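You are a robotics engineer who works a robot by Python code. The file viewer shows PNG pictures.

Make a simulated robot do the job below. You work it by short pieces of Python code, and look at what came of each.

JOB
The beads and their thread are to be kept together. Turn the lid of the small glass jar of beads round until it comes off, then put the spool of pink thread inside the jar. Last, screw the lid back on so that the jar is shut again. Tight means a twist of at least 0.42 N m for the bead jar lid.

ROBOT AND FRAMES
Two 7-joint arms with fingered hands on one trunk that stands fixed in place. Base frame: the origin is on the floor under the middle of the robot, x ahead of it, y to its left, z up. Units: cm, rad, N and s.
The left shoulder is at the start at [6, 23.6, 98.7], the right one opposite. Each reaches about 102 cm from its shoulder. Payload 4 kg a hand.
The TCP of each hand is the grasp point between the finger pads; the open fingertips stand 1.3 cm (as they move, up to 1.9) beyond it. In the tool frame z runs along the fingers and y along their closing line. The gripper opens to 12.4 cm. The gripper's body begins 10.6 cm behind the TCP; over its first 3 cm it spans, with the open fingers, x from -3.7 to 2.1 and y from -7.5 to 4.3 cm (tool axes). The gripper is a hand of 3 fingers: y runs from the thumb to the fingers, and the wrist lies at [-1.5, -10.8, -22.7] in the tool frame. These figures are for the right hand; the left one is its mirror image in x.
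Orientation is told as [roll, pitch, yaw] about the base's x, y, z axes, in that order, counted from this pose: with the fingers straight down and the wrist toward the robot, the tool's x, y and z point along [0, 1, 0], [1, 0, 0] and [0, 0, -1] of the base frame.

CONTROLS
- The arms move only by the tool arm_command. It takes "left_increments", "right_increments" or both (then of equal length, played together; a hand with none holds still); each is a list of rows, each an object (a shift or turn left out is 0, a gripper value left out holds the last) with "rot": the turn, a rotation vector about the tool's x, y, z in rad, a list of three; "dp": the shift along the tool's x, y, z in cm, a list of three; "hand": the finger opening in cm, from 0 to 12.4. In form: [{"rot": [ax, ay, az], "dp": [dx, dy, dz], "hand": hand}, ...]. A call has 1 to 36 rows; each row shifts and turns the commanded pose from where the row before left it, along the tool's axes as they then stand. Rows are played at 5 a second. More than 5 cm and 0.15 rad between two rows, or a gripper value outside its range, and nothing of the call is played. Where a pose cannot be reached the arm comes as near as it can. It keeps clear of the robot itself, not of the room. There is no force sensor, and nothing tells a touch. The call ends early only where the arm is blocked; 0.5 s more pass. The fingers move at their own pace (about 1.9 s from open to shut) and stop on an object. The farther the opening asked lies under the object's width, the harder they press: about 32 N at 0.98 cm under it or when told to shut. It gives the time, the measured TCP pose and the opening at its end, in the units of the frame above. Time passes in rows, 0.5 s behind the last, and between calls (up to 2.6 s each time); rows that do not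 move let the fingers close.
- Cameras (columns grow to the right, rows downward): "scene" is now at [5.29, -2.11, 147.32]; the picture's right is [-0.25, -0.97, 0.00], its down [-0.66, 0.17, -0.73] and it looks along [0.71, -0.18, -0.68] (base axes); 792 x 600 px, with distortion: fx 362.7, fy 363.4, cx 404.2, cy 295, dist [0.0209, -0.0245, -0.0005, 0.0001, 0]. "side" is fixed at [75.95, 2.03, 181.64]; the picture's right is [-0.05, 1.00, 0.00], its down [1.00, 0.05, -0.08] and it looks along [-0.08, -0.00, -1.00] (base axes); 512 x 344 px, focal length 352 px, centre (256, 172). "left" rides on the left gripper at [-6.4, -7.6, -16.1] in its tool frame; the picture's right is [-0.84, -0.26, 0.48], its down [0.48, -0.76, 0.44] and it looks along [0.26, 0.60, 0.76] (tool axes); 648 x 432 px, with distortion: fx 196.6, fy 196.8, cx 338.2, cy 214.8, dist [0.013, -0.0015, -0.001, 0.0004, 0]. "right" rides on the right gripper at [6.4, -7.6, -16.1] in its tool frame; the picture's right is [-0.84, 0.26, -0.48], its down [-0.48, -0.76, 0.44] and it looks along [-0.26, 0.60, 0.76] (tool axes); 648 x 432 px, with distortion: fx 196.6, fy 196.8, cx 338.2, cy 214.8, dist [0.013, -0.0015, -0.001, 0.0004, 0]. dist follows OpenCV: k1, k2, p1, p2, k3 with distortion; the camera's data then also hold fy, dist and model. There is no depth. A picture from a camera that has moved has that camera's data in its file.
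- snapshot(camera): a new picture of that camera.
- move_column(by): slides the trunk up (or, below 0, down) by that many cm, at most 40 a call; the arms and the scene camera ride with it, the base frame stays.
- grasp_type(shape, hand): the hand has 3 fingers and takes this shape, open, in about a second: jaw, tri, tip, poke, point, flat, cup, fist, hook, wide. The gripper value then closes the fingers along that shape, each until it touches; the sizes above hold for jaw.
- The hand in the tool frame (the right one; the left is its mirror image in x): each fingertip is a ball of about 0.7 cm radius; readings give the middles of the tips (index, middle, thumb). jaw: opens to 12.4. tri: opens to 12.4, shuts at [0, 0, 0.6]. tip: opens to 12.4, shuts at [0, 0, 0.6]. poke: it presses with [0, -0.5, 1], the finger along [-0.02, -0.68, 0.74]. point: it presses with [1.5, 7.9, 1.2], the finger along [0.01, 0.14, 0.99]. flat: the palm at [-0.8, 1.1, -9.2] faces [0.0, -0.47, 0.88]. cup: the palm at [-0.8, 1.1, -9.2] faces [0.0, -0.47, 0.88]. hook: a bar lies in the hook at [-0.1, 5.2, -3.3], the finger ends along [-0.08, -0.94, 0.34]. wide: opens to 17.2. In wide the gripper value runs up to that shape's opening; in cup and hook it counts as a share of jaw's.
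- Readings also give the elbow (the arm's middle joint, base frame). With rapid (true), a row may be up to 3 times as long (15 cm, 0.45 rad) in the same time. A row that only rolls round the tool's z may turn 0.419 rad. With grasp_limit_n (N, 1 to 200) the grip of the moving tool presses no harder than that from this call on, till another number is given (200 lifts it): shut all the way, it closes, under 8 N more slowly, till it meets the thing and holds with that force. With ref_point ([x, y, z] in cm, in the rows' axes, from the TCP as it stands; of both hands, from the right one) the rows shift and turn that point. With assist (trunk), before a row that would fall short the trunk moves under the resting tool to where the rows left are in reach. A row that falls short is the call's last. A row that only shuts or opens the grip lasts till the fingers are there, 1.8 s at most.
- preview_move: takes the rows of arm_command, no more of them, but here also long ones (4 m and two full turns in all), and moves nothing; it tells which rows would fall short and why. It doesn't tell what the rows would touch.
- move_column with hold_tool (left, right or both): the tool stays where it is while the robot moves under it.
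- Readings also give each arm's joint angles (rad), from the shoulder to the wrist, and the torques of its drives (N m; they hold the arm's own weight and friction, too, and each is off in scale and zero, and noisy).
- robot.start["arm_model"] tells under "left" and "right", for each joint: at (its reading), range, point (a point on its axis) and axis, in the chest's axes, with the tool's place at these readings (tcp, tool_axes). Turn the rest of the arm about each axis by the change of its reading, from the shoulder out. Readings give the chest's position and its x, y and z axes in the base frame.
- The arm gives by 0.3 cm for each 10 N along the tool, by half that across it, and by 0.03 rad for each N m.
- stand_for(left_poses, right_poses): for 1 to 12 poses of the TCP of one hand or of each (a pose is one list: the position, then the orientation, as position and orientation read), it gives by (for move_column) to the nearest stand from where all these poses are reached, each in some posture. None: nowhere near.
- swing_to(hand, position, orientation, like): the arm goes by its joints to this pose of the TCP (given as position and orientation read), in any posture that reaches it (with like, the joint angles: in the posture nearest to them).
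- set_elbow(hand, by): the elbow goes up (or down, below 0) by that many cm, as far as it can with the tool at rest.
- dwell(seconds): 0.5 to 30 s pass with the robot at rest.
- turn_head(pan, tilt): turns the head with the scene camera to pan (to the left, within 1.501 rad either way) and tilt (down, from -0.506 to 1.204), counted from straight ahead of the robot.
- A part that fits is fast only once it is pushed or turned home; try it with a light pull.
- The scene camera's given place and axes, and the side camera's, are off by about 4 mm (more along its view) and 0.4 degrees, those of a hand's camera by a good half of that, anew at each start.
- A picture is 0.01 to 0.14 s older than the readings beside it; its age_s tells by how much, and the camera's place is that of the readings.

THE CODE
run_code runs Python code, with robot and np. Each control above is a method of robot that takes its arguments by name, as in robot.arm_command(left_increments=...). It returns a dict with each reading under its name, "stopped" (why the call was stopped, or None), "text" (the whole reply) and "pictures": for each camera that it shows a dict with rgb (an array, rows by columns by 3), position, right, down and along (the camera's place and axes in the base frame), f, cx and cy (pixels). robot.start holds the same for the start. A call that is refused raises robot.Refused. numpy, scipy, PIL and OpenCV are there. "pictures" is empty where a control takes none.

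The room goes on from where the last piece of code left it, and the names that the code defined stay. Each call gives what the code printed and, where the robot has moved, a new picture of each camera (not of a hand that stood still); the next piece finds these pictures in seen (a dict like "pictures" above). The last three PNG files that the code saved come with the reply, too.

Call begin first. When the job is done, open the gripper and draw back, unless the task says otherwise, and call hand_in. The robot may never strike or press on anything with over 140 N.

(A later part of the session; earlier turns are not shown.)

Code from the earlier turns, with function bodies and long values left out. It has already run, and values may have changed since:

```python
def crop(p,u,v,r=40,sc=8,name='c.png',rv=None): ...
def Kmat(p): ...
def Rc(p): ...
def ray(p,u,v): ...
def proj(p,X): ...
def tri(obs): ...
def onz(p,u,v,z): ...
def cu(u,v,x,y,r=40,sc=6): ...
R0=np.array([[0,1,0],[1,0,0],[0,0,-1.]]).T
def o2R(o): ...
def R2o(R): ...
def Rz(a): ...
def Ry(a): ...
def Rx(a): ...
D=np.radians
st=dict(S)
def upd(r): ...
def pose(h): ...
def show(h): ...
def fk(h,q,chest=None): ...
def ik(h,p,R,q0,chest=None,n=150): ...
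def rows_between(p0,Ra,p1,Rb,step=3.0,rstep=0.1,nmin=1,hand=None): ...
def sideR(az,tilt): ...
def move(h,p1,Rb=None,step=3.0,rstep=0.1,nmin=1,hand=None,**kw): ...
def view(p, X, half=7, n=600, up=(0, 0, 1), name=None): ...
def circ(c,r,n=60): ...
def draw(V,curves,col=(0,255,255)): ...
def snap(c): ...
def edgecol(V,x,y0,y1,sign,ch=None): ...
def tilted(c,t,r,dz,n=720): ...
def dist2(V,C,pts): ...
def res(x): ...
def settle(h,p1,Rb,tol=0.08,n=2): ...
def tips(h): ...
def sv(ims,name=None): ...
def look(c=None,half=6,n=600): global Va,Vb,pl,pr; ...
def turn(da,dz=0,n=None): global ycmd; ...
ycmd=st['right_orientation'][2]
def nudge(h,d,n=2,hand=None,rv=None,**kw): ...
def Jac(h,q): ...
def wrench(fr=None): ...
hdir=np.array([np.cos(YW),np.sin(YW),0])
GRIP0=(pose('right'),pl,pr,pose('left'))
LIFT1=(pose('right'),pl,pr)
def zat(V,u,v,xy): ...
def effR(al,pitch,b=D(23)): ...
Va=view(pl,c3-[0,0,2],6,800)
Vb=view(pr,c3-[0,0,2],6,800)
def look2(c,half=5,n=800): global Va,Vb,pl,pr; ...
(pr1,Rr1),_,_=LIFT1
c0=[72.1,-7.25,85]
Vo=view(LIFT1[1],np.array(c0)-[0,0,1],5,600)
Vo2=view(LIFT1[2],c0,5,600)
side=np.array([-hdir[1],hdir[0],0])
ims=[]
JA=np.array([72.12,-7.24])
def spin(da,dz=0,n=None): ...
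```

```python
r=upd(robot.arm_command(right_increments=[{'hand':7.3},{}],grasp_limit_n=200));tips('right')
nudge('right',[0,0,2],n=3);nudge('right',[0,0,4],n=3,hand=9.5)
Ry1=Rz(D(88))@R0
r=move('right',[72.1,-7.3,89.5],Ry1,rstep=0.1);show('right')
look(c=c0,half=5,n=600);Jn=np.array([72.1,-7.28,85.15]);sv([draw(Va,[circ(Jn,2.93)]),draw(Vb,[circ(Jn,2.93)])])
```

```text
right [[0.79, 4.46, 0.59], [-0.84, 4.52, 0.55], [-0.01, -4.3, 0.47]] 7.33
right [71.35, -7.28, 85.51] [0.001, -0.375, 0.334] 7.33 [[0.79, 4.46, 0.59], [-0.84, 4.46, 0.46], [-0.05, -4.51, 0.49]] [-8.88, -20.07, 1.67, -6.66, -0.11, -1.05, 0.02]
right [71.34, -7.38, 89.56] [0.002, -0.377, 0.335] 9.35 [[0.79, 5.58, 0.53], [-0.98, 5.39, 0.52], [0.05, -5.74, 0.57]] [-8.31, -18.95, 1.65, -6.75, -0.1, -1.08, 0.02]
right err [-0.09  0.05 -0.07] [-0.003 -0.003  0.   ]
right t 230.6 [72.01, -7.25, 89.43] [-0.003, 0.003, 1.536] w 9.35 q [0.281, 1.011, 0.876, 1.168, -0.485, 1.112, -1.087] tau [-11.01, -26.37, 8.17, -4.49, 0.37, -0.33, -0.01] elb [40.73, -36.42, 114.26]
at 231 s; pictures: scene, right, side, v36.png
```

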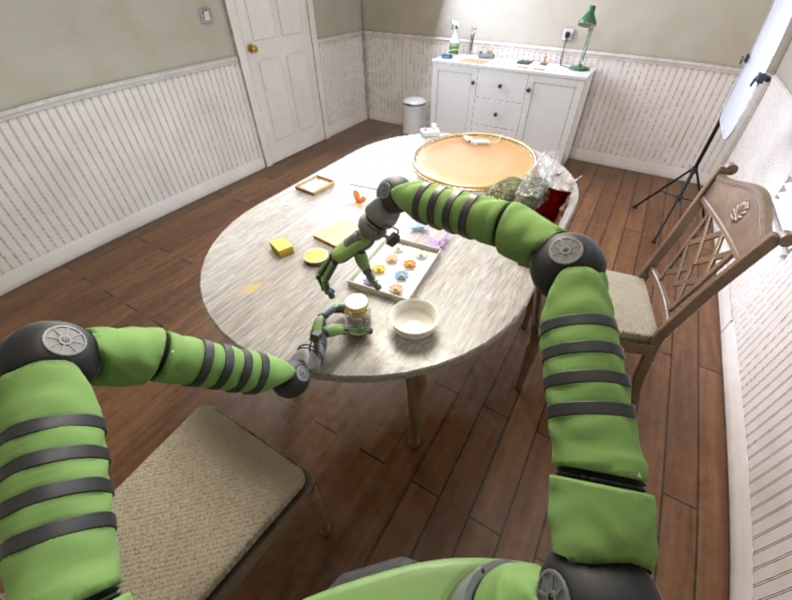

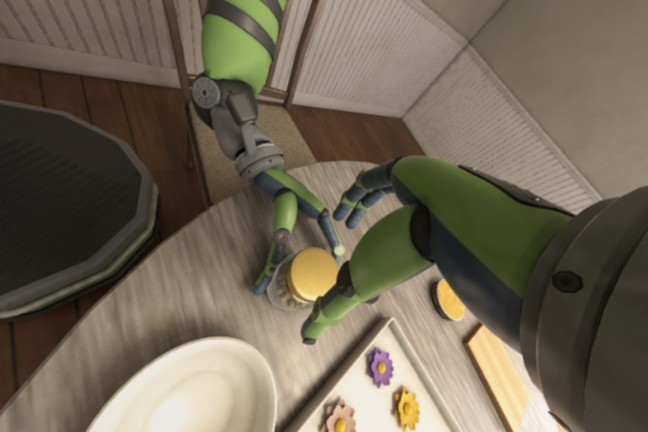

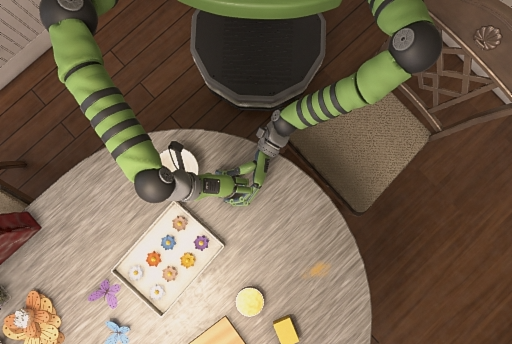

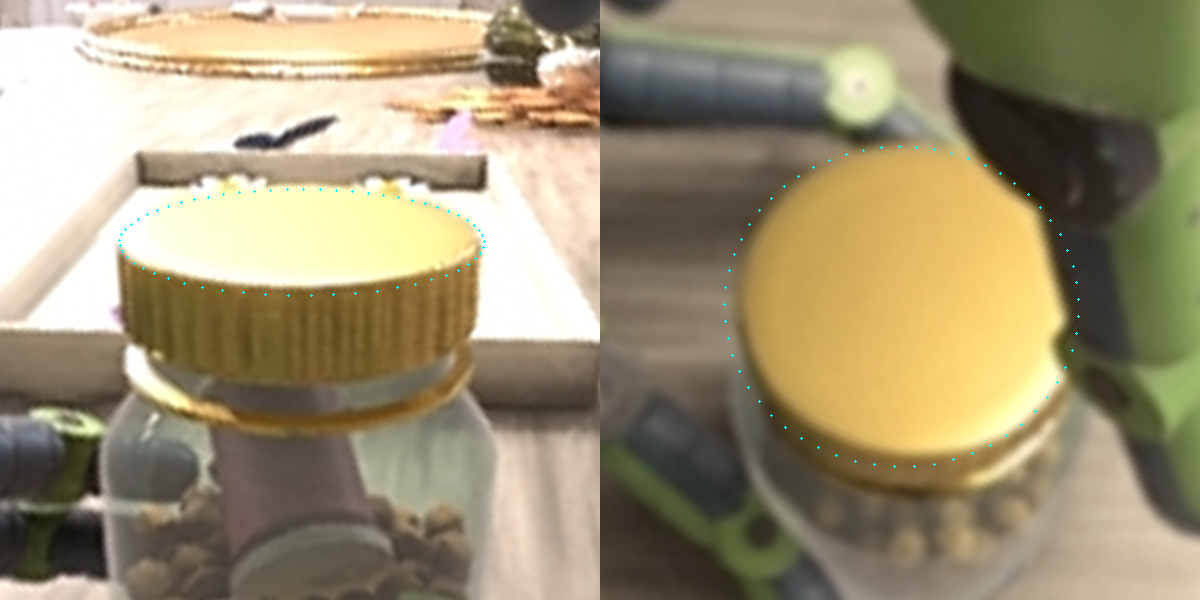

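```python
JA=np.array([72.15,-7.25])
def gripat(yaw,ztop,lim,w):
    global ycmd
    R=Rz(yaw)@R0;P=np.array([*JA,ztop-0.35])-0.33*R[:,1]
    move('right',P+[0,0,2.5],R,step=1.5,hand=8.5,grasp_limit_n=200)
    move('right',P,R,step=0.8);settle('right',P,R,tol=0.12);show('right')
    ycmd=st['right_orientation'][2]
    upd(robot.arm_command(right_increments=[{'hand':7.0},{'hand':w},{},{},{}],grasp_limit_n=lim));tips('right');show('right')
def spin2(da,dz=0,n=None):
    global ycmd
    n=n or int(np.ceil(abs(da)/0.08))
    r=upd(robot.arm_command(right_increments=[{'rot':[0,0,-da/n],'dp':[0,0,-dz/n]}]*n,ref_point=[0,0.33,0]));ycmd+=da
    print('cmd %.3f lag %.3f'%(ycmd,ycmd-st['right_orientation'][2]),st['right_position'],'tau',st['right_joint torques'][4:],'tips',st['right_fingertips'],st['right_gripper_width'],'| L',st['left_position'],st['left_orientation'][2],st['left_joint torques'][4:])
gripat(D(88),85.2,16,5.6)
ims=[];look(c=c0,half=5,n=450);ims.append(Va)
for i in range(3):
    spin2(-0.6,-0.04);look(c=c0,half=5,n=450);ims.append(Va)
sv(ims)
```

```text
right err [ 0.33 -0.04 -0.08] [-0.001  0.007 -0.001]
right err [-0.15 -0.05  0.14] [-0.004  0.    -0.002]
right err [-0.02 -0.04 -0.12] [ 0.004 -0.001 -0.002]
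right err [0.09 0.08 0.07] [-0.001  0.001  0.005]
right t 236.8 [72.23, -7.5, 84.92] [0.001, 0.001, 1.541] w 8.61 q [0.304, 1.056, 0.852, 1.199, -0.497, 1.054, -1.121] tau [-10.57, -26.51, 8.62, -4.1, 0.39, -0.32, -0.03] elb [41.04, -36.92, 112.39]
right [[0.84, 3.5, 0.49], [-0.84, 3.55, 0.51], [0.07, -3.9, 0.65]] 5.98
right t 239.4 [72.13, -7.47, 85.03] [0.002, 0.007, 1.542] w 5.98 q [0.302, 1.054, 0.85, 1.196, -0.499, 1.058, -1.121] tau [-11.37, -25.47, 8.62, -3.26, 0.65, -0.55, 0.09] elb [41.11, -36.74, 112.47]
cmd 0.941 lag -0.003 [71.83, -7.55, 84.93] tau [0.24, -0.77, 0.14] tips [[0.84, 3.5, 0.49], [-0.92, 3.63, 0.51], [-0.07, -3.8, 0.72]] 5.99 | L [71.11, -7.58, 78.88] 0.354 [-0.69, -0.45, -0.15]
cmd 0.341 lag -0.002 [71.66, -7.14, 84.93] tau [0.0, -0.63, 0.19] tips [[0.84, 3.5, 0.49], [-0.92, 3.63, 0.51], [-0.07, -3.8, 0.72]] 5.99 | L [71.11, -7.56, 78.89] 0.354 [-0.67, -0.51, -0.16]
cmd -0.259 lag 0.000 [71.8, -7.19, 84.77] tau [-0.02, -0.4, 0.16] tips [[0.84, 3.5, 0.49], [-0.92, 3.63, 0.51], [-0.07, -3.8, 0.72]] 5.99 | L [71.11, -7.55, 78.89] 0.354 [-0.67, -0.68, -0.13]
at 247 s; pictures: scene, right, side, v37.png
```

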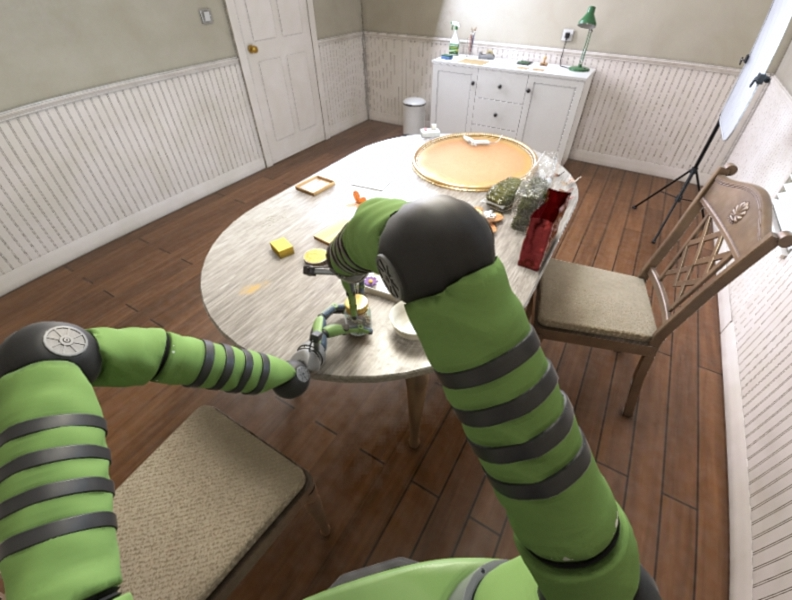

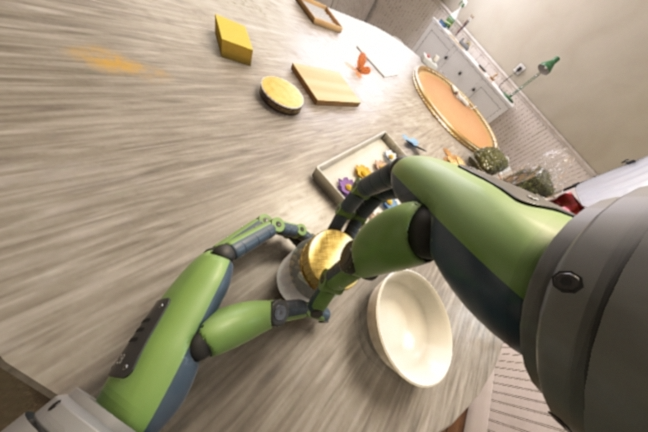

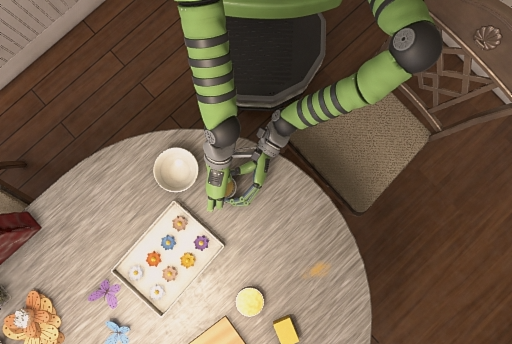

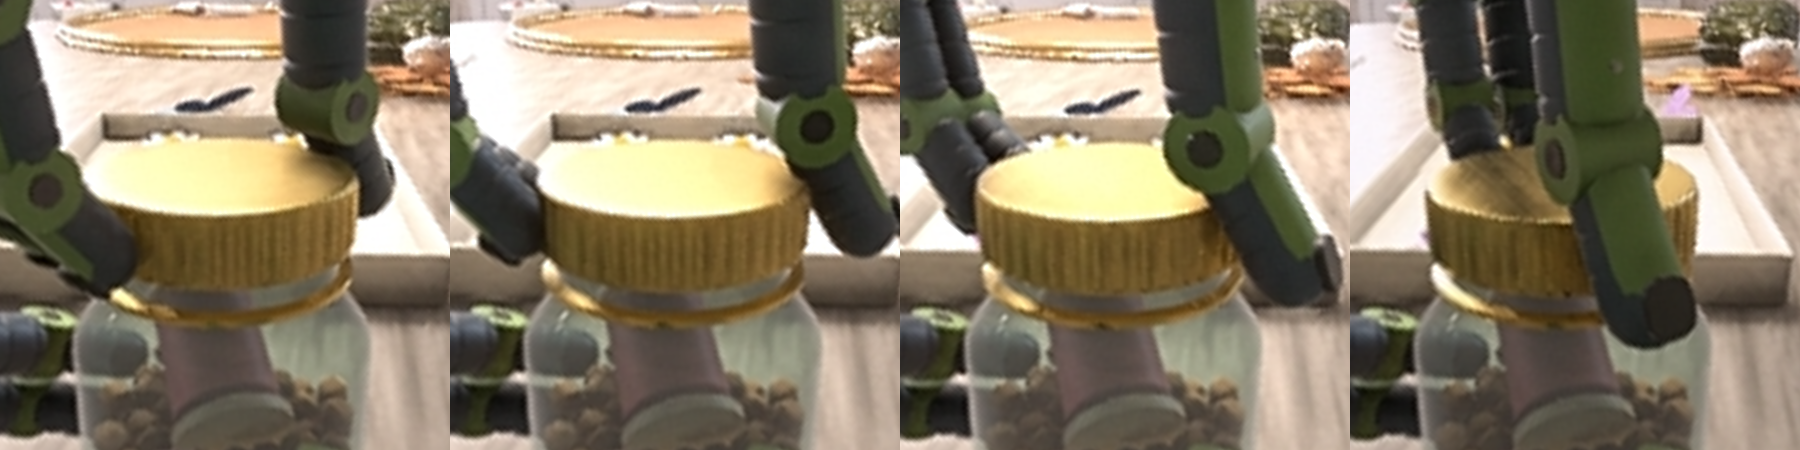

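```python
ims=[]
for i in range(3):
    spin2(-0.42,-0.03);look(c=c0,half=5,n=450);ims.append(Va)
show('right');sv(ims)
```

```text
cmd -0.679 lag -0.002 [71.88, -7.06, 84.89] tau [0.1, 0.06, 0.0] tips [[0.78, 3.57, 0.56], [-0.92, 3.63, 0.51], [-0.02, -3.64, 0.7]] 6.0 | L [71.09, -7.54, 78.89] 0.354 [-0.64, -0.88, -0.09]
cmd -1.099 lag -0.002 [71.92, -6.9, 84.84] tau [0.21, -0.09, -0.07] tips [[0.78, 3.57, 0.56], [-0.85, 3.73, 0.39], [-0.03, -3.79, 0.71]] 5.93 | L [71.11, -7.54, 78.88] 0.354 [-0.65, -0.69, -0.1]
cmd -1.519 lag 0.000 [72.29, -6.89, 84.73] tau [0.32, -0.12, 0.0] tips [[0.78, 3.57, 0.56], [-0.85, 3.69, 0.51], [-0.03, -3.79, 0.71]] 5.87 | L [71.37, -7.51, 78.84] 0.354 [-0.87, -0.69, -0.1]
right t 255.5 [72.29, -6.89, 84.73] [0.006, -0.008, -1.519] w 5.87 q [-0.808, 1.222, -0.841, 1.082, -0.185, 1.328, 1.888] tau [-8.93, -22.44, -2.76, -5.87, 0.32, -0.12, 0.0] elb [34.71, -3.16, 117.84]
at 256 s; pictures: scene, right, side, v38.png
```

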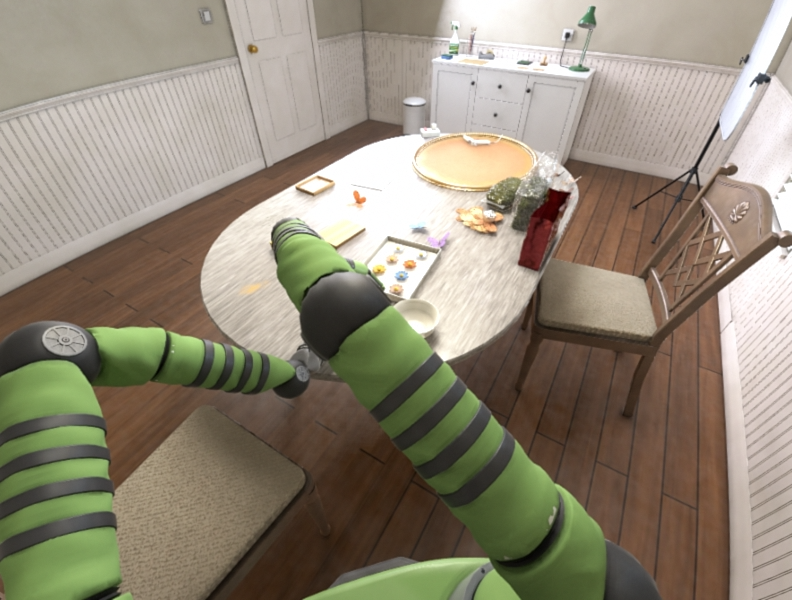

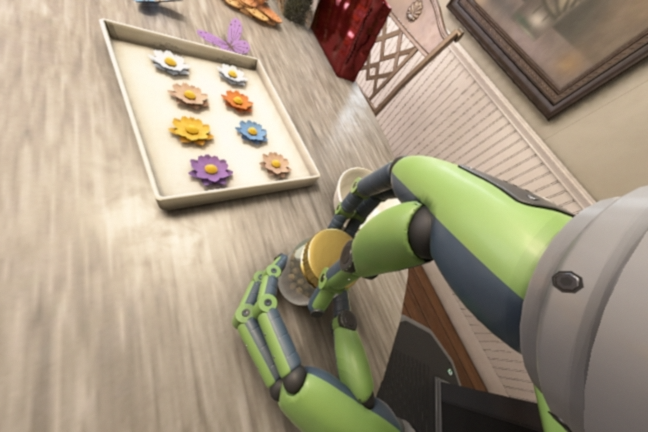

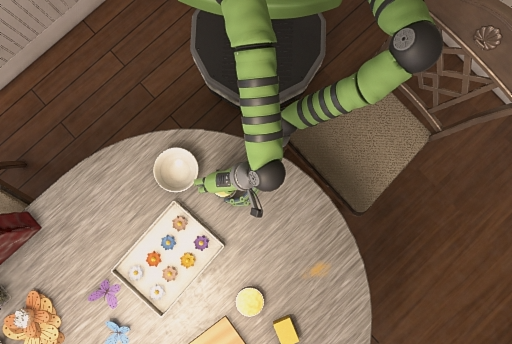

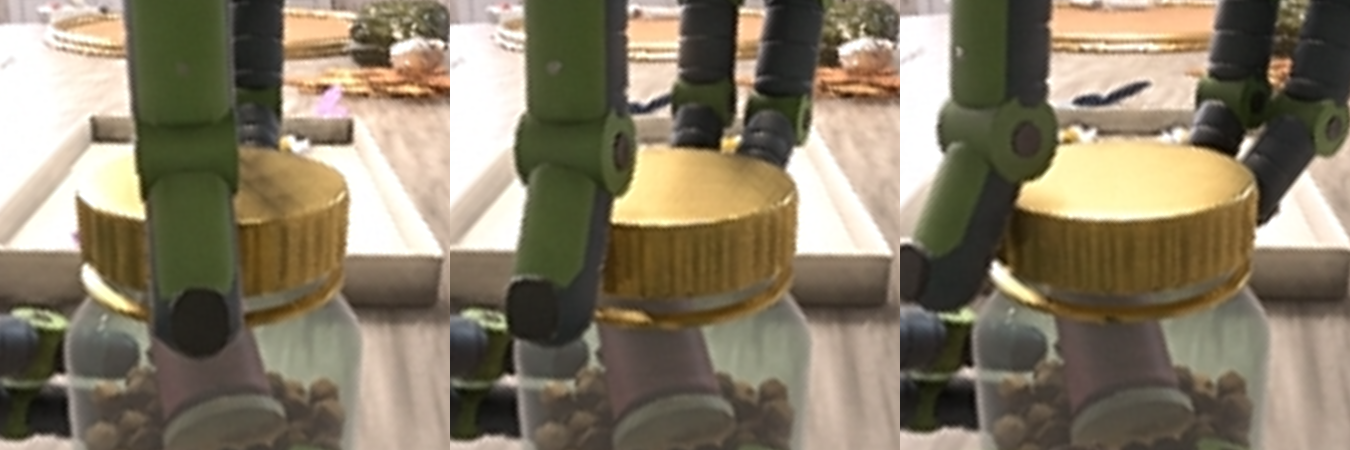

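```python
r=upd(robot.arm_command(right_increments=[{'hand':9.0},{}],grasp_limit_n=200))
nudge('right',[0,0,3],n=3)
r=move('right',[72.15,-7.25,88],Rz(D(0))@R0,rstep=0.13)
r=move('right',[72.15,-7.5,88],Rz(D(88))@R0,rstep=0.13)
JA=np.array([72.12,-7.22])
gripat(D(88),85.0,200,4.8)
ims=[];look(c=c0,half=5,n=450);ims.append(Va)
for i in range(5):
    spin2(-0.25,-0.018)
    if abs(ycmd-st['right_orientation'][2])>0.009:break
look(c=c0,half=5,n=450);ims.append(Va)
sv(ims)
```

```text
right [72.24, -6.8, 87.41] [0.002, -0.006, -1.52] 8.95 [[0.85, 5.15, 0.46], [-0.98, 5.21, 0.53], [0.02, -5.27, 0.39]] [-9.49, -26.75, -4.81, -7.47, -0.85, 0.15, -0.05]
right err [-0.06 -0.06  0.05] [ 0.003  0.001 -0.   ]
right err [-0.15 -0.07 -0.01] [ 0.001 -0.005  0.002]
right err [0.04 0.17 0.14] [ 0.005  0.007 -0.001]
right err [ 0.1  -0.13  0.13] [-0.008  0.     0.   ]
right err [ 0.04  0.12 -0.27] [ 0.001 -0.     0.002]
right err [-0.11 -0.03  0.16] [ 0.001 -0.     0.   ]
right t 272.1 [72.0, -7.58, 84.81] [0.0, -0.001, 1.536] w 8.45 q [0.288, 1.028, 0.791, 1.213, -0.433, 1.025, -1.155] tau [-10.0, -27.63, 8.85, -4.51, 0.51, -0.27, 0.04] elb [40.74, -36.78, 113.35]
right [[0.86, 3.4, 0.6], [-0.99, 3.74, 0.46], [0.05, -3.39, 0.77]] 5.69
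right t 274.2 [72.01, -7.81, 85.08] [-0.001, 0.003, 1.535] w 5.69 q [0.286, 1.025, 0.789, 1.215, -0.435, 1.026, -1.152] tau [-11.32, -24.91, 7.83, -4.25, 0.35, -1.05, -0.11] elb [40.69, -36.78, 113.59]
cmd 1.286 lag 0.002 [71.99, -7.68, 84.98] tau [0.11, -0.89, 0.02] tips [[0.89, 3.55, 0.52], [-0.92, 3.67, 0.47], [-0.06, -3.44, 0.68]] 5.53 | L [71.24, -7.66, 78.69] 0.353 [-0.89, -0.42, -0.14]
cmd 1.036 lag -0.003 [71.86, -7.52, 84.85] tau [-0.03, -1.0, 0.02] tips [[0.75, 3.48, 0.57], [-0.92, 3.67, 0.47], [0.04, -3.61, 0.72]] 5.56 | L [71.23, -7.68, 78.69] 0.353 [-0.83, -0.45, -0.13]
cmd 0.786 lag -0.001 [71.77, -7.45, 84.96] tau [-0.22, -1.34, 0.11] tips [[0.75, 3.48, 0.57], [-0.92, 3.67, 0.47], [-0.2, -3.46, 0.67]] 5.52 | L [71.23, -7.69, 78.7] 0.351 [-0.91, -0.51, -0.05]
cmd 0.536 lag -0.010 [71.57, -7.38, 85.01] tau [-0.13, -0.79, 0.34] tips [[0.9, 3.39, 0.48], [-0.92, 3.67, 0.47], [-0.17, -3.54, 0.73]] 5.57 | L [71.18, -7.74, 78.72] 0.343 [-0.47, -0.84, -0.12]
at 280 s; pictures: scene, right, left, side, v39.png
```

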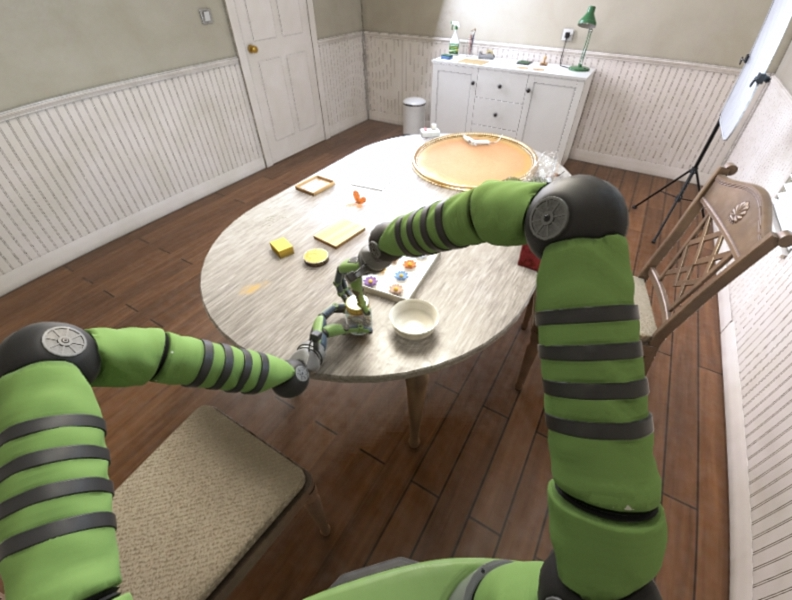

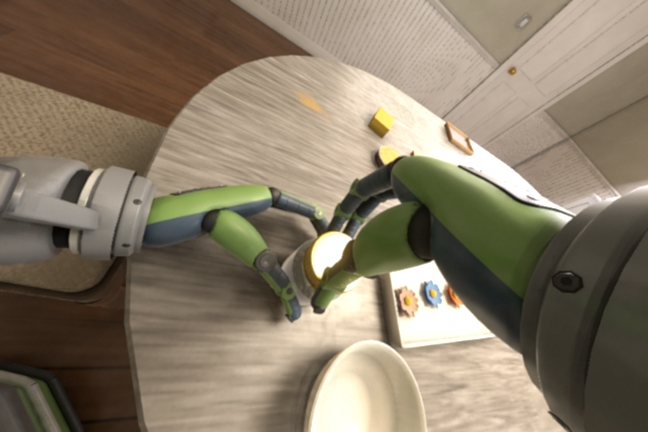

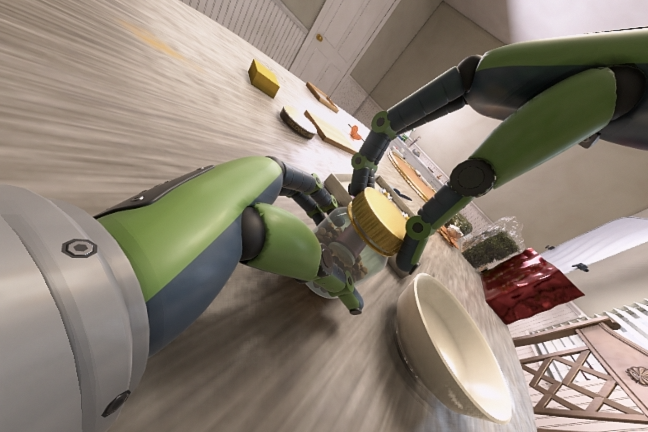

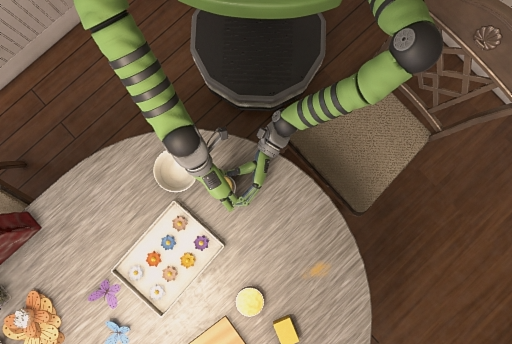

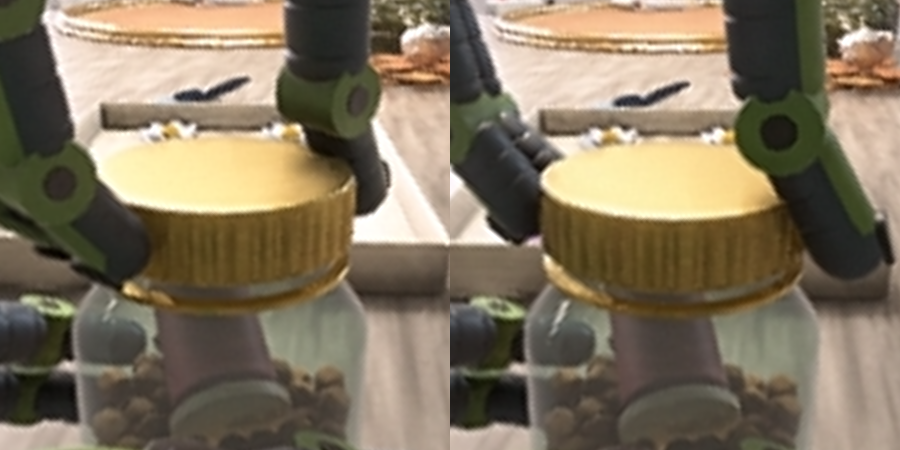

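```python
def rawcrop(p): return crop(p,357,245,50,4.5,None)
spin2(0,-0.2,n=2)
ims=[];pl=snap('left');ims.append(rawcrop(pl))
for i in range(6):
    spin2(-0.05,0,n=2);pl=snap('left');ims.append(rawcrop(pl))
    if abs(ycmd-st['right_orientation'][2])>0.024:break
sv(ims[:4]);
if len(ims)>4: sv(ims[4:])
```

```text
cmd 0.536 lag 0.003 [71.66, -7.4, 84.94] tau [-0.77, -0.75, -0.26] tips [[0.85, 3.28, 0.45], [-0.94, 3.74, 0.45], [0.05, -3.55, 0.71]] 5.38 | L [71.19, -7.65, 78.69] 0.353 [-0.07, -0.91, -0.2]
cmd 0.486 lag 0.000 [71.62, -7.16, 85.02] tau [-0.75, -0.46, -0.22] tips [[0.85, 3.28, 0.45], [-1.03, 3.56, 0.58], [0.01, -3.54, 0.69]] 5.38 | L [71.22, -7.65, 78.7] 0.352 [-0.28, -0.66, -0.17]
cmd 0.436 lag 0.000 [71.59, -7.06, 84.96] tau [-0.74, -0.4, -0.2] tips [[0.85, 3.28, 0.45], [-0.91, 3.73, 0.53], [-0.15, -3.4, 0.72]] 5.38 | L [71.23, -7.64, 78.69] 0.349 [-0.29, -0.65, -0.14]
cmd 0.386 lag -0.010 [71.57, -7.0, 84.96] tau [-0.69, -0.28, -0.04] tips [[0.79, 3.14, 0.47], [-0.81, 3.57, 0.55], [-0.09, -3.45, 0.83]] 5.56 | L [71.23, -7.66, 78.71] 0.345 [-0.16, -0.69, -0.19]
cmd 0.336 lag -0.004 [71.66, -6.9, 84.98] tau [-0.84, 0.19, -0.23] tips [[0.85, 3.11, 0.48], [-0.98, 3.6, 0.5], [0.26, -3.41, 0.71]] 5.2 | L [71.25, -7.64, 78.89] 0.347 [0.15, -0.79, -0.24]
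cmd 0.286 lag -0.009 [71.71, -6.85, 85.0] tau [-0.95, 0.46, -0.27] tips [[0.86, 2.95, 0.53], [-0.82, 3.53, 0.5], [0.03, -3.48, 0.74]] 5.1 | L [71.26, -7.66, 78.9] 0.349 [0.11, -0.67, -0.24]
cmd 0.236 lag -0.009 [71.68, -6.83, 85.04] tau [-0.73, 0.87, -0.24] tips [[0.86, 2.95, 0.53], [-0.82, 3.53, 0.5], [-0.01, -3.47, 0.68]] 5.17 | L [71.26, -7.68, 78.91] 0.347 [0.1, -0.74, -0.17]
at 289 s; pictures: scene, right, side, v40.png, v41.png
```

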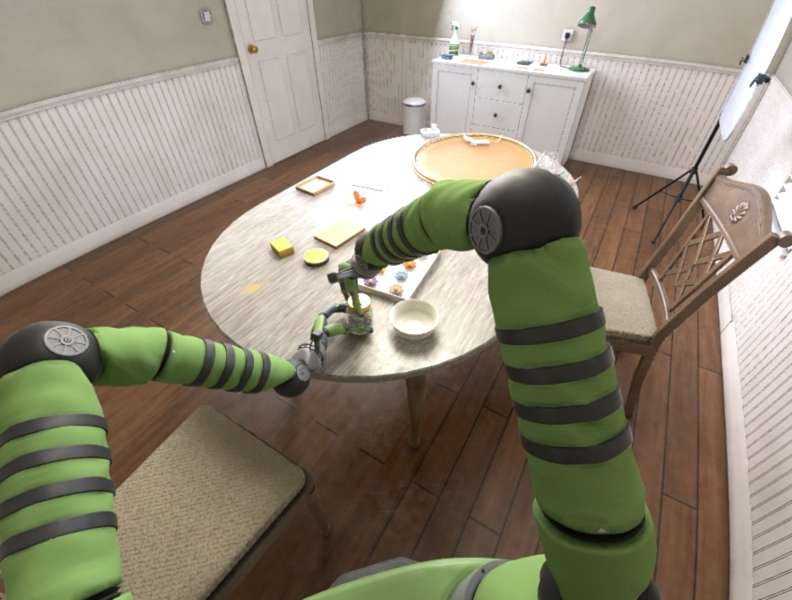

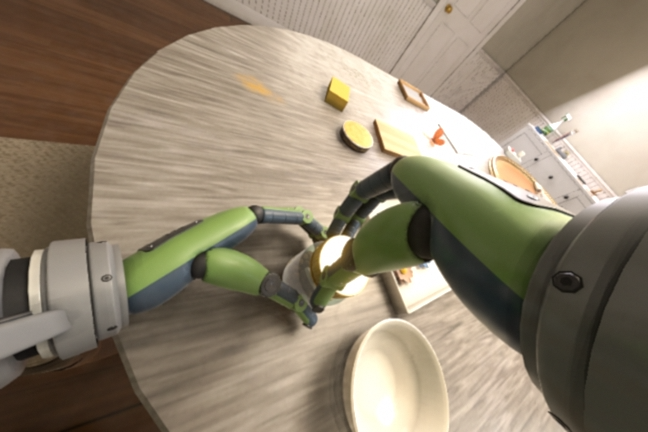

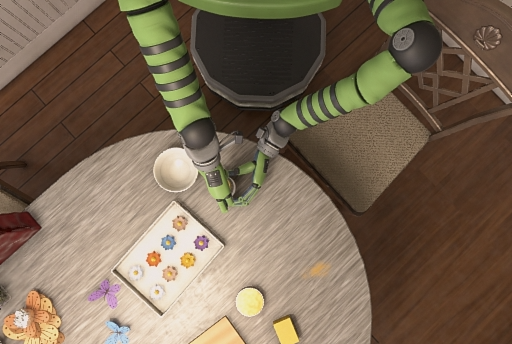

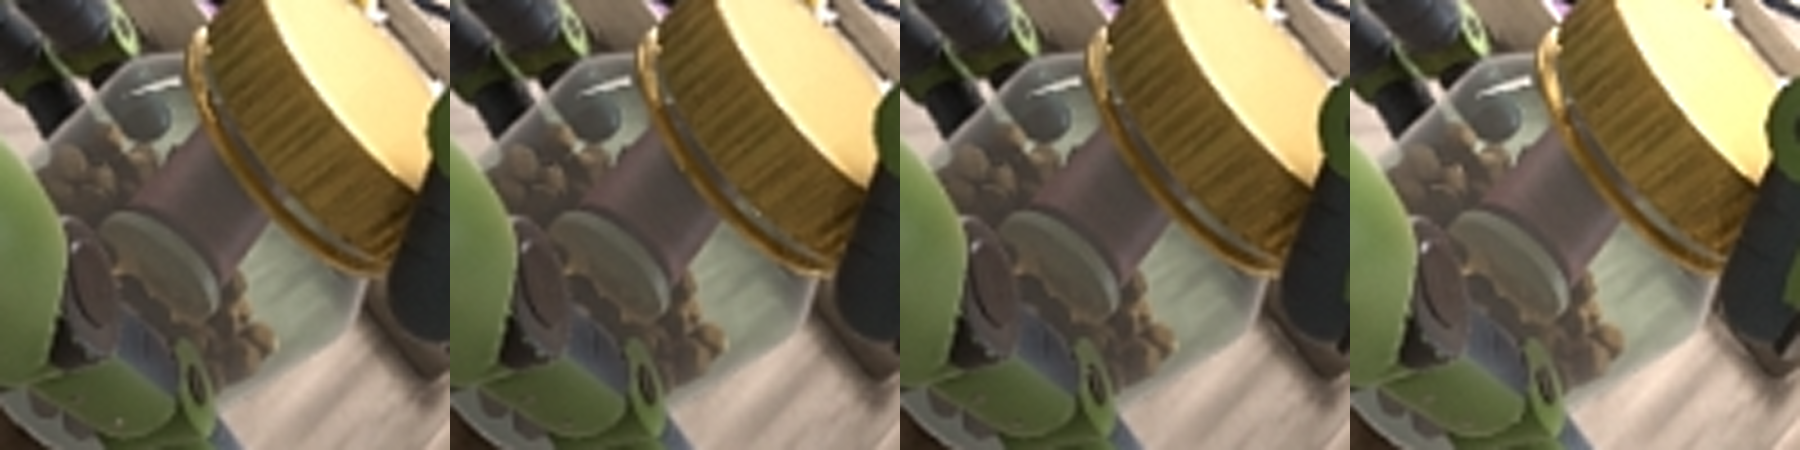

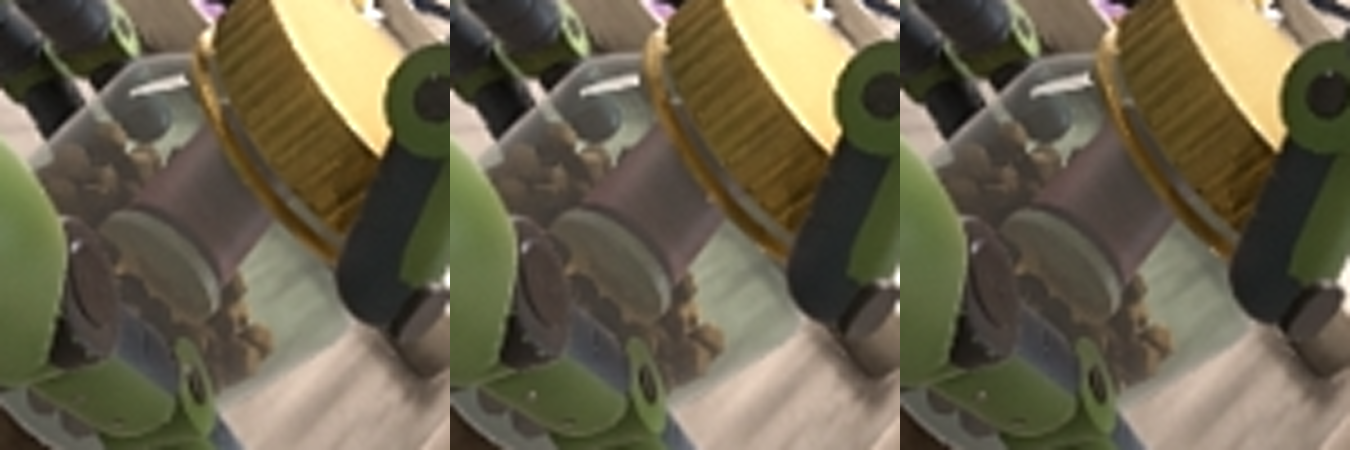

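```python
r=upd(robot.arm_command(right_increments=[{'hand':9.0},{}],grasp_limit_n=200));show('right');show('left');tips('left')
nudge('right',[0,0,3.5],n=3,hand=11)
r=move('right',[72.1,-7.3,89],Rz(D(0))@R0,rstep=0.13)
look(c=c0,half=5,n=600);V1,V2=Va,Vb
r=move('right',[72.1,-7.3,89],Rz(D(65))@R0,rstep=0.13)
look(c=c0,half=5,n=600);V3=Vb
Jn=np.array([72.15,-7.3,84.8]);sv([draw(V,[circ(Jn,2.93)]) for V in (V1,V2,V3)])
```

```text
right t 293.6 [71.73, -7.32, 84.52] [0.001, -0.002, 0.232] w 8.98 q [-0.49, 0.723, -0.328, 1.681, -0.49, 0.218, 0.407] tau [-9.05, -21.57, 1.12, -7.74, -0.18, -0.85, 0.01] elb [32.24, -21.31, 128.63]
left t 293.6 [71.29, -7.65, 78.78] [-1.248, -0.022, 0.355] w 8.59 q [0.18, 1.1, 0.431, 1.894, -0.255, -0.862, 0.674] tau [-7.66, -22.23, 7.26, -3.0, -0.59, -0.9, -0.16] elb [42.87, 33.42, 111.17]
left [[-0.93, 4.65, 0.5], [0.85, 4.67, 0.56], [0.07, -3.52, 0.93]] 8.59
right [71.77, -7.32, 87.95] [0.001, -0.002, 0.232] 11.04 [[0.75, 6.23, 0.5], [-0.92, 6.17, 0.49], [0.02, -6.31, 0.39]] [-8.35, -21.56, 1.76, -8.27, -0.11, -0.76, 0.02]
right err [-0.02 -0.06  0.14] [-0.003  0.003 -0.003]
right err [-0.09 -0.04 -0.03] [ 0.001 -0.005  0.003]
at 299 s; pictures: scene, right, side, v42.png
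```

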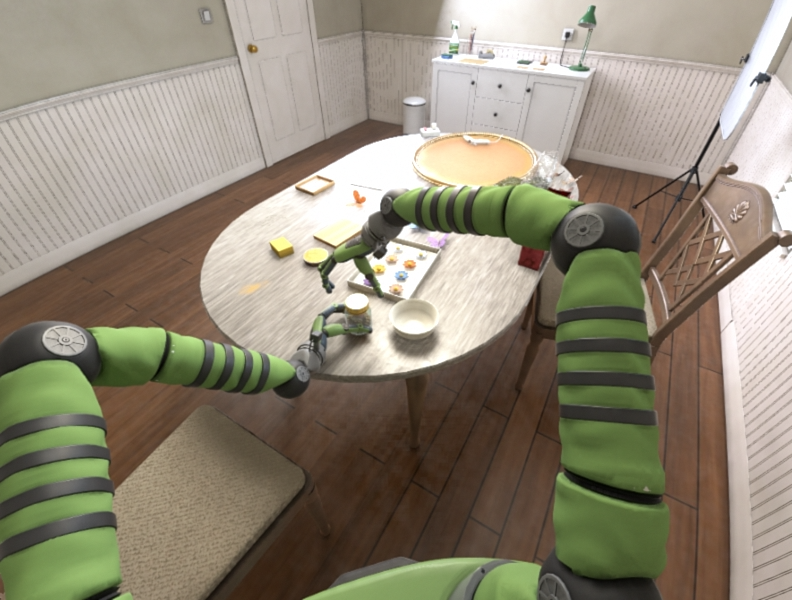

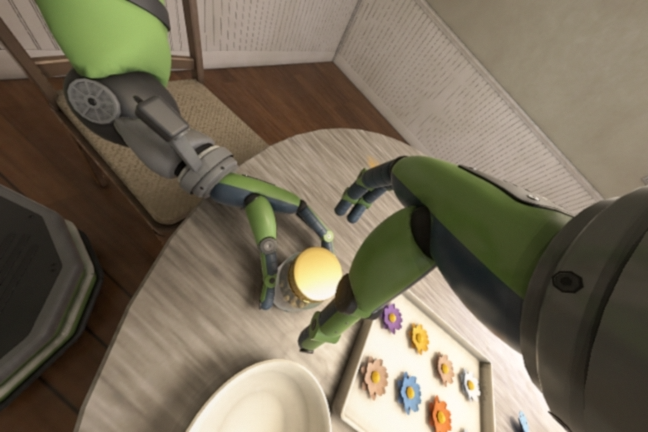

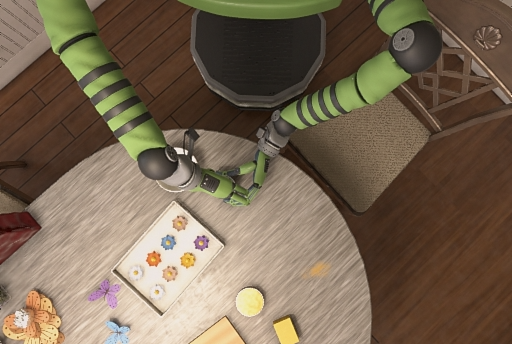

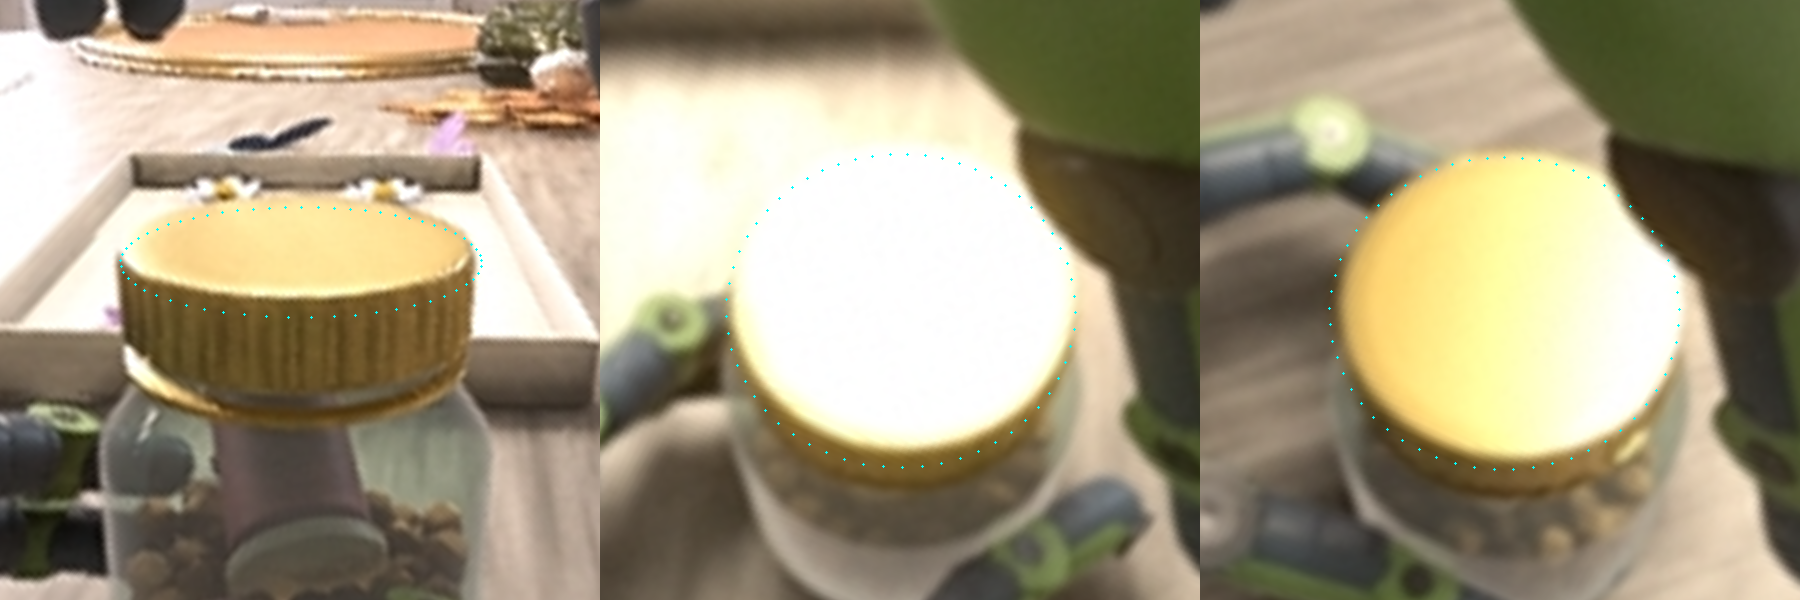

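```python
X,e=tri([(V1,297,249),(V2,302,299),(V3,311,305)]);print(X,e)
JA=X[:2].copy();YW=D(70);PH=D(10)
RU=Rz(YW)@Ry(-PH)@R0;hd=np.array([np.cos(YW),np.sin(YW),0])
PU=np.array([*JA,83.9])-0.5*hd
move('right',PU+[0,0,4.2],RU,step=1.5,hand=8.8,nmin=4)
move('right',PU,RU,step=0.8);settle('right',PU,RU,tol=0.12,n=1)
r=upd(robot.arm_command(right_increments=[{'hand':7.3},{}]));tips('right')
F=[];FL=[]
for i in range(4):
    upd(robot.dwell(seconds=0.5));F.append(st['right_joint torques']);FL.append(st['left_joint torques'])
free=np.mean(F,0);freeL=np.mean(FL,0);print(free,freeL);show('right');show('left')
look(c=c0,half=5,n=650);sv([Va,Vb])
```

```text
[72.20589913 -7.35696266 84.8069311 ] [0.08, 0.04, 0.06]
right err [ 0.06  0.11 -0.03] [-0.002  0.002  0.001]
right err [-0.2  -0.03  0.05] [-0.002  0.002  0.001]
right err [ 0.12 -0.   -0.09] [ 0.005 -0.001 -0.006]
right [[0.8, 4.41, 0.52], [-0.89, 4.29, 0.48], [0.03, -4.6, 0.48]] 7.44
[-10.85   -25.2475   9.55    -4.6025   0.51    -0.715    0.0625] [ -9.0525 -21.28     7.9225  -1.9525  -0.8925  -0.3675  -0.23  ]
right t 308.6 [72.15, -7.83, 83.8] [0.002, -0.185, 1.214] w 7.39 q [0.403, 0.927, 0.745, 1.463, -0.257, 0.613, -1.063] tau [-10.83, -25.49, 9.29, -4.57, 0.48, -0.71, 0.03] elb [37.92, -41.22, 115.34]
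left t 308.6 [71.29, -7.63, 78.79] [-1.248, -0.022, 0.355] w 8.59 q [0.18, 1.096, 0.431, 1.897, -0.253, -0.862, 0.674] tau [-8.99, -21.36, 7.98, -2.01, -0.9, -0.4, -0.22] elb [42.87, 33.42, 111.17]
at 309 s; pictures: scene, right, side, v43.png
```

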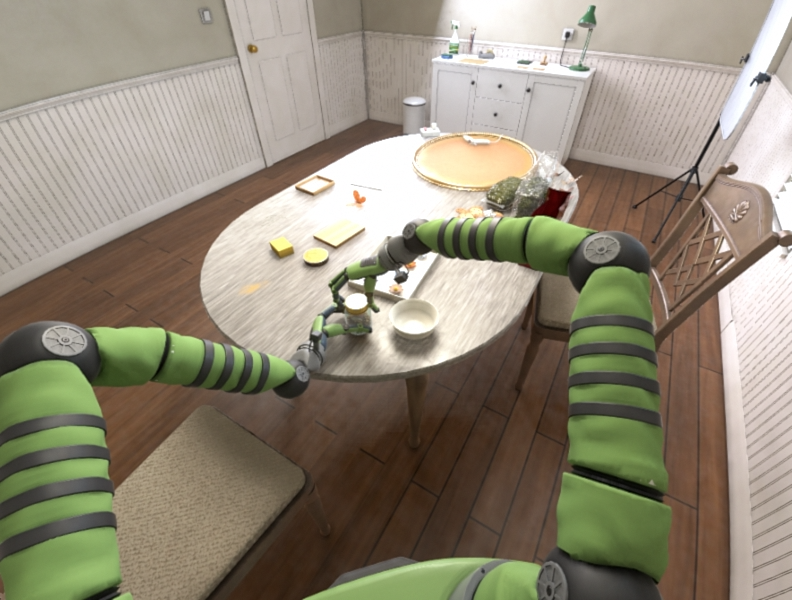

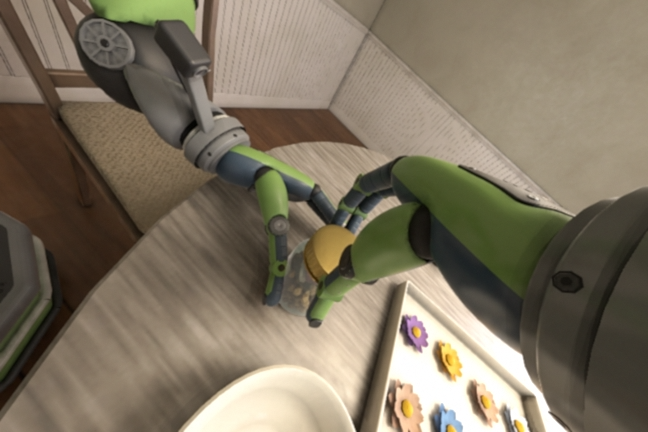

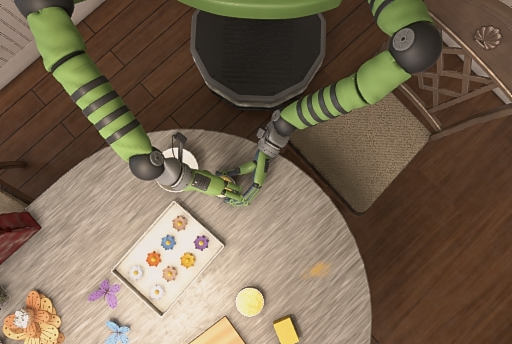

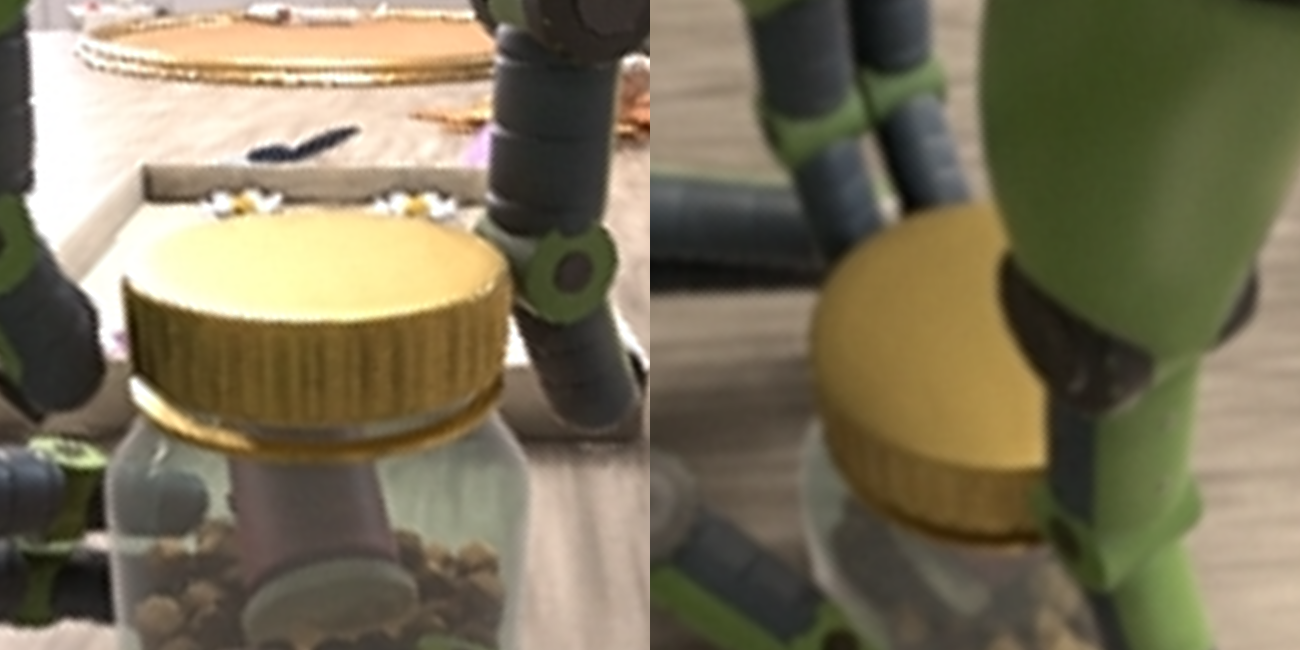

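```python
nudge('right',np.array([-0.08,0.02,0])-0.15*hd,n=1)
ycmd=st['right_orientation'][2];print('ycmd',ycmd)
r=upd(robot.arm_command(right_increments=[{'hand':6.6},{'hand':5.8},{},{'hand':0},{},{}],grasp_limit_n=200));tips('right');show('right')
p,R=pose('right');REF=R.T@(np.array([*JA,p[2]])-p);AXT=R.T@np.array([0,0,1.]);print(REF)
def wr(h,fr):
    q=st[h+'_joint angles'];pp,RR,pts,axs=fk(h,q);pp=np.array([*JA,83.])
    Jm=np.vstack([np.cross(axs,pp-pts).T/100,axs.T]);d=np.array(st[h+'_joint torques'])-fr;W=np.array([1,1,1,1,4,4,6.])
    return np.linalg.lstsq(Jm.T*W[:,None],d*W,rcond=None)[0].round(2)
def spin3(da,dz=0,n=2):
    global ycmd
    r=upd(robot.arm_command(right_increments=[{'rot':(AXT*da/n).tolist(),'dp':(AXT*dz/n).tolist()}]*n,ref_point=REF.tolist()));ycmd+=da
    print('cmd %.3f lag %.3f'%(ycmd,ycmd-st['right_orientation'][2]),st['right_position'],'tips',st['right_fingertips'],st['right_gripper_width'],'| Lyaw',st['left_orientation'][2],'\n   R',wr('right',free),'L',wr('left',freeL))
ims=[];pl=snap('left');ims.append(rawcrop(pl))
for i in range(4):
    spin3(-0.06);pl=snap('left');ims.append(rawcrop(pl))
    if abs(ycmd-st['right_orientation'][2])>0.024:break
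sv([ims[0]]+ims[-3:])
```

```text
right [72.07, -7.95, 83.78] [0.002, -0.185, 1.214] 7.34 [[0.8, 4.41, 0.52], [-0.89, 4.29, 0.48], [0.0, -4.5, 0.53]] [-10.3, -26.0, 9.67, -3.97, 0.58, -0.65, 0.04]
ycmd 1.214
right [[0.78, 3.94, 0.43], [-0.92, 4.1, 0.47], [-0.12, -3.15, 0.84]] 6.32
right t 313.8 [72.02, -7.94, 83.78] [0.002, -0.187, 1.217] w 6.32 q [0.41, 0.925, 0.75, 1.471, -0.255, 0.609, -1.068] tau [-11.17, -25.53, 9.47, -5.36, 0.38, -1.02, 0.01] elb [37.79, -41.23, 115.34]
[0.0273873  0.60067559 0.11370923]
cmd 1.154 lag -0.014 [71.94, -7.99, 83.78] tips [[0.88, 3.91, 0.48], [-0.92, 4.1, 0.47], [-0.16, -3.25, 0.9]] 6.3 | Lyaw 0.353 
   R [ 0.37 -0.51 -0.1  -0.1  -0.33 -0.63] L [-0.   -0.66 -0.89 -0.07 -0.05 -0.3 ]
cmd 1.094 lag -0.019 [71.9, -7.96, 83.79] tips [[1.02, 3.9, 0.49], [-0.92, 4.1, 0.47], [-0.19, -3.22, 0.85]] 6.12 | Lyaw 0.347 
   R [ 1.85 -0.29 -1.3   0.17 -0.23 -0.54] L [ 0.1  -1.15 -1.91 -0.19 -0.19 -0.05]
cmd 1.034 lag -0.028 [71.91, -7.85, 83.72] tips [[0.93, 3.89, 0.47], [-0.92, 4.1, 0.47], [-0.06, -3.21, 0.88]] 6.14 | Lyaw 0.344 
   R [ 3.44  0.74 -1.64 -0.45 -0.13 -0.96] L [-1.31 -0.84 -1.06  0.04  0.01  0.14]
at 317 s; pictures: scene, right, side, v44.png
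```

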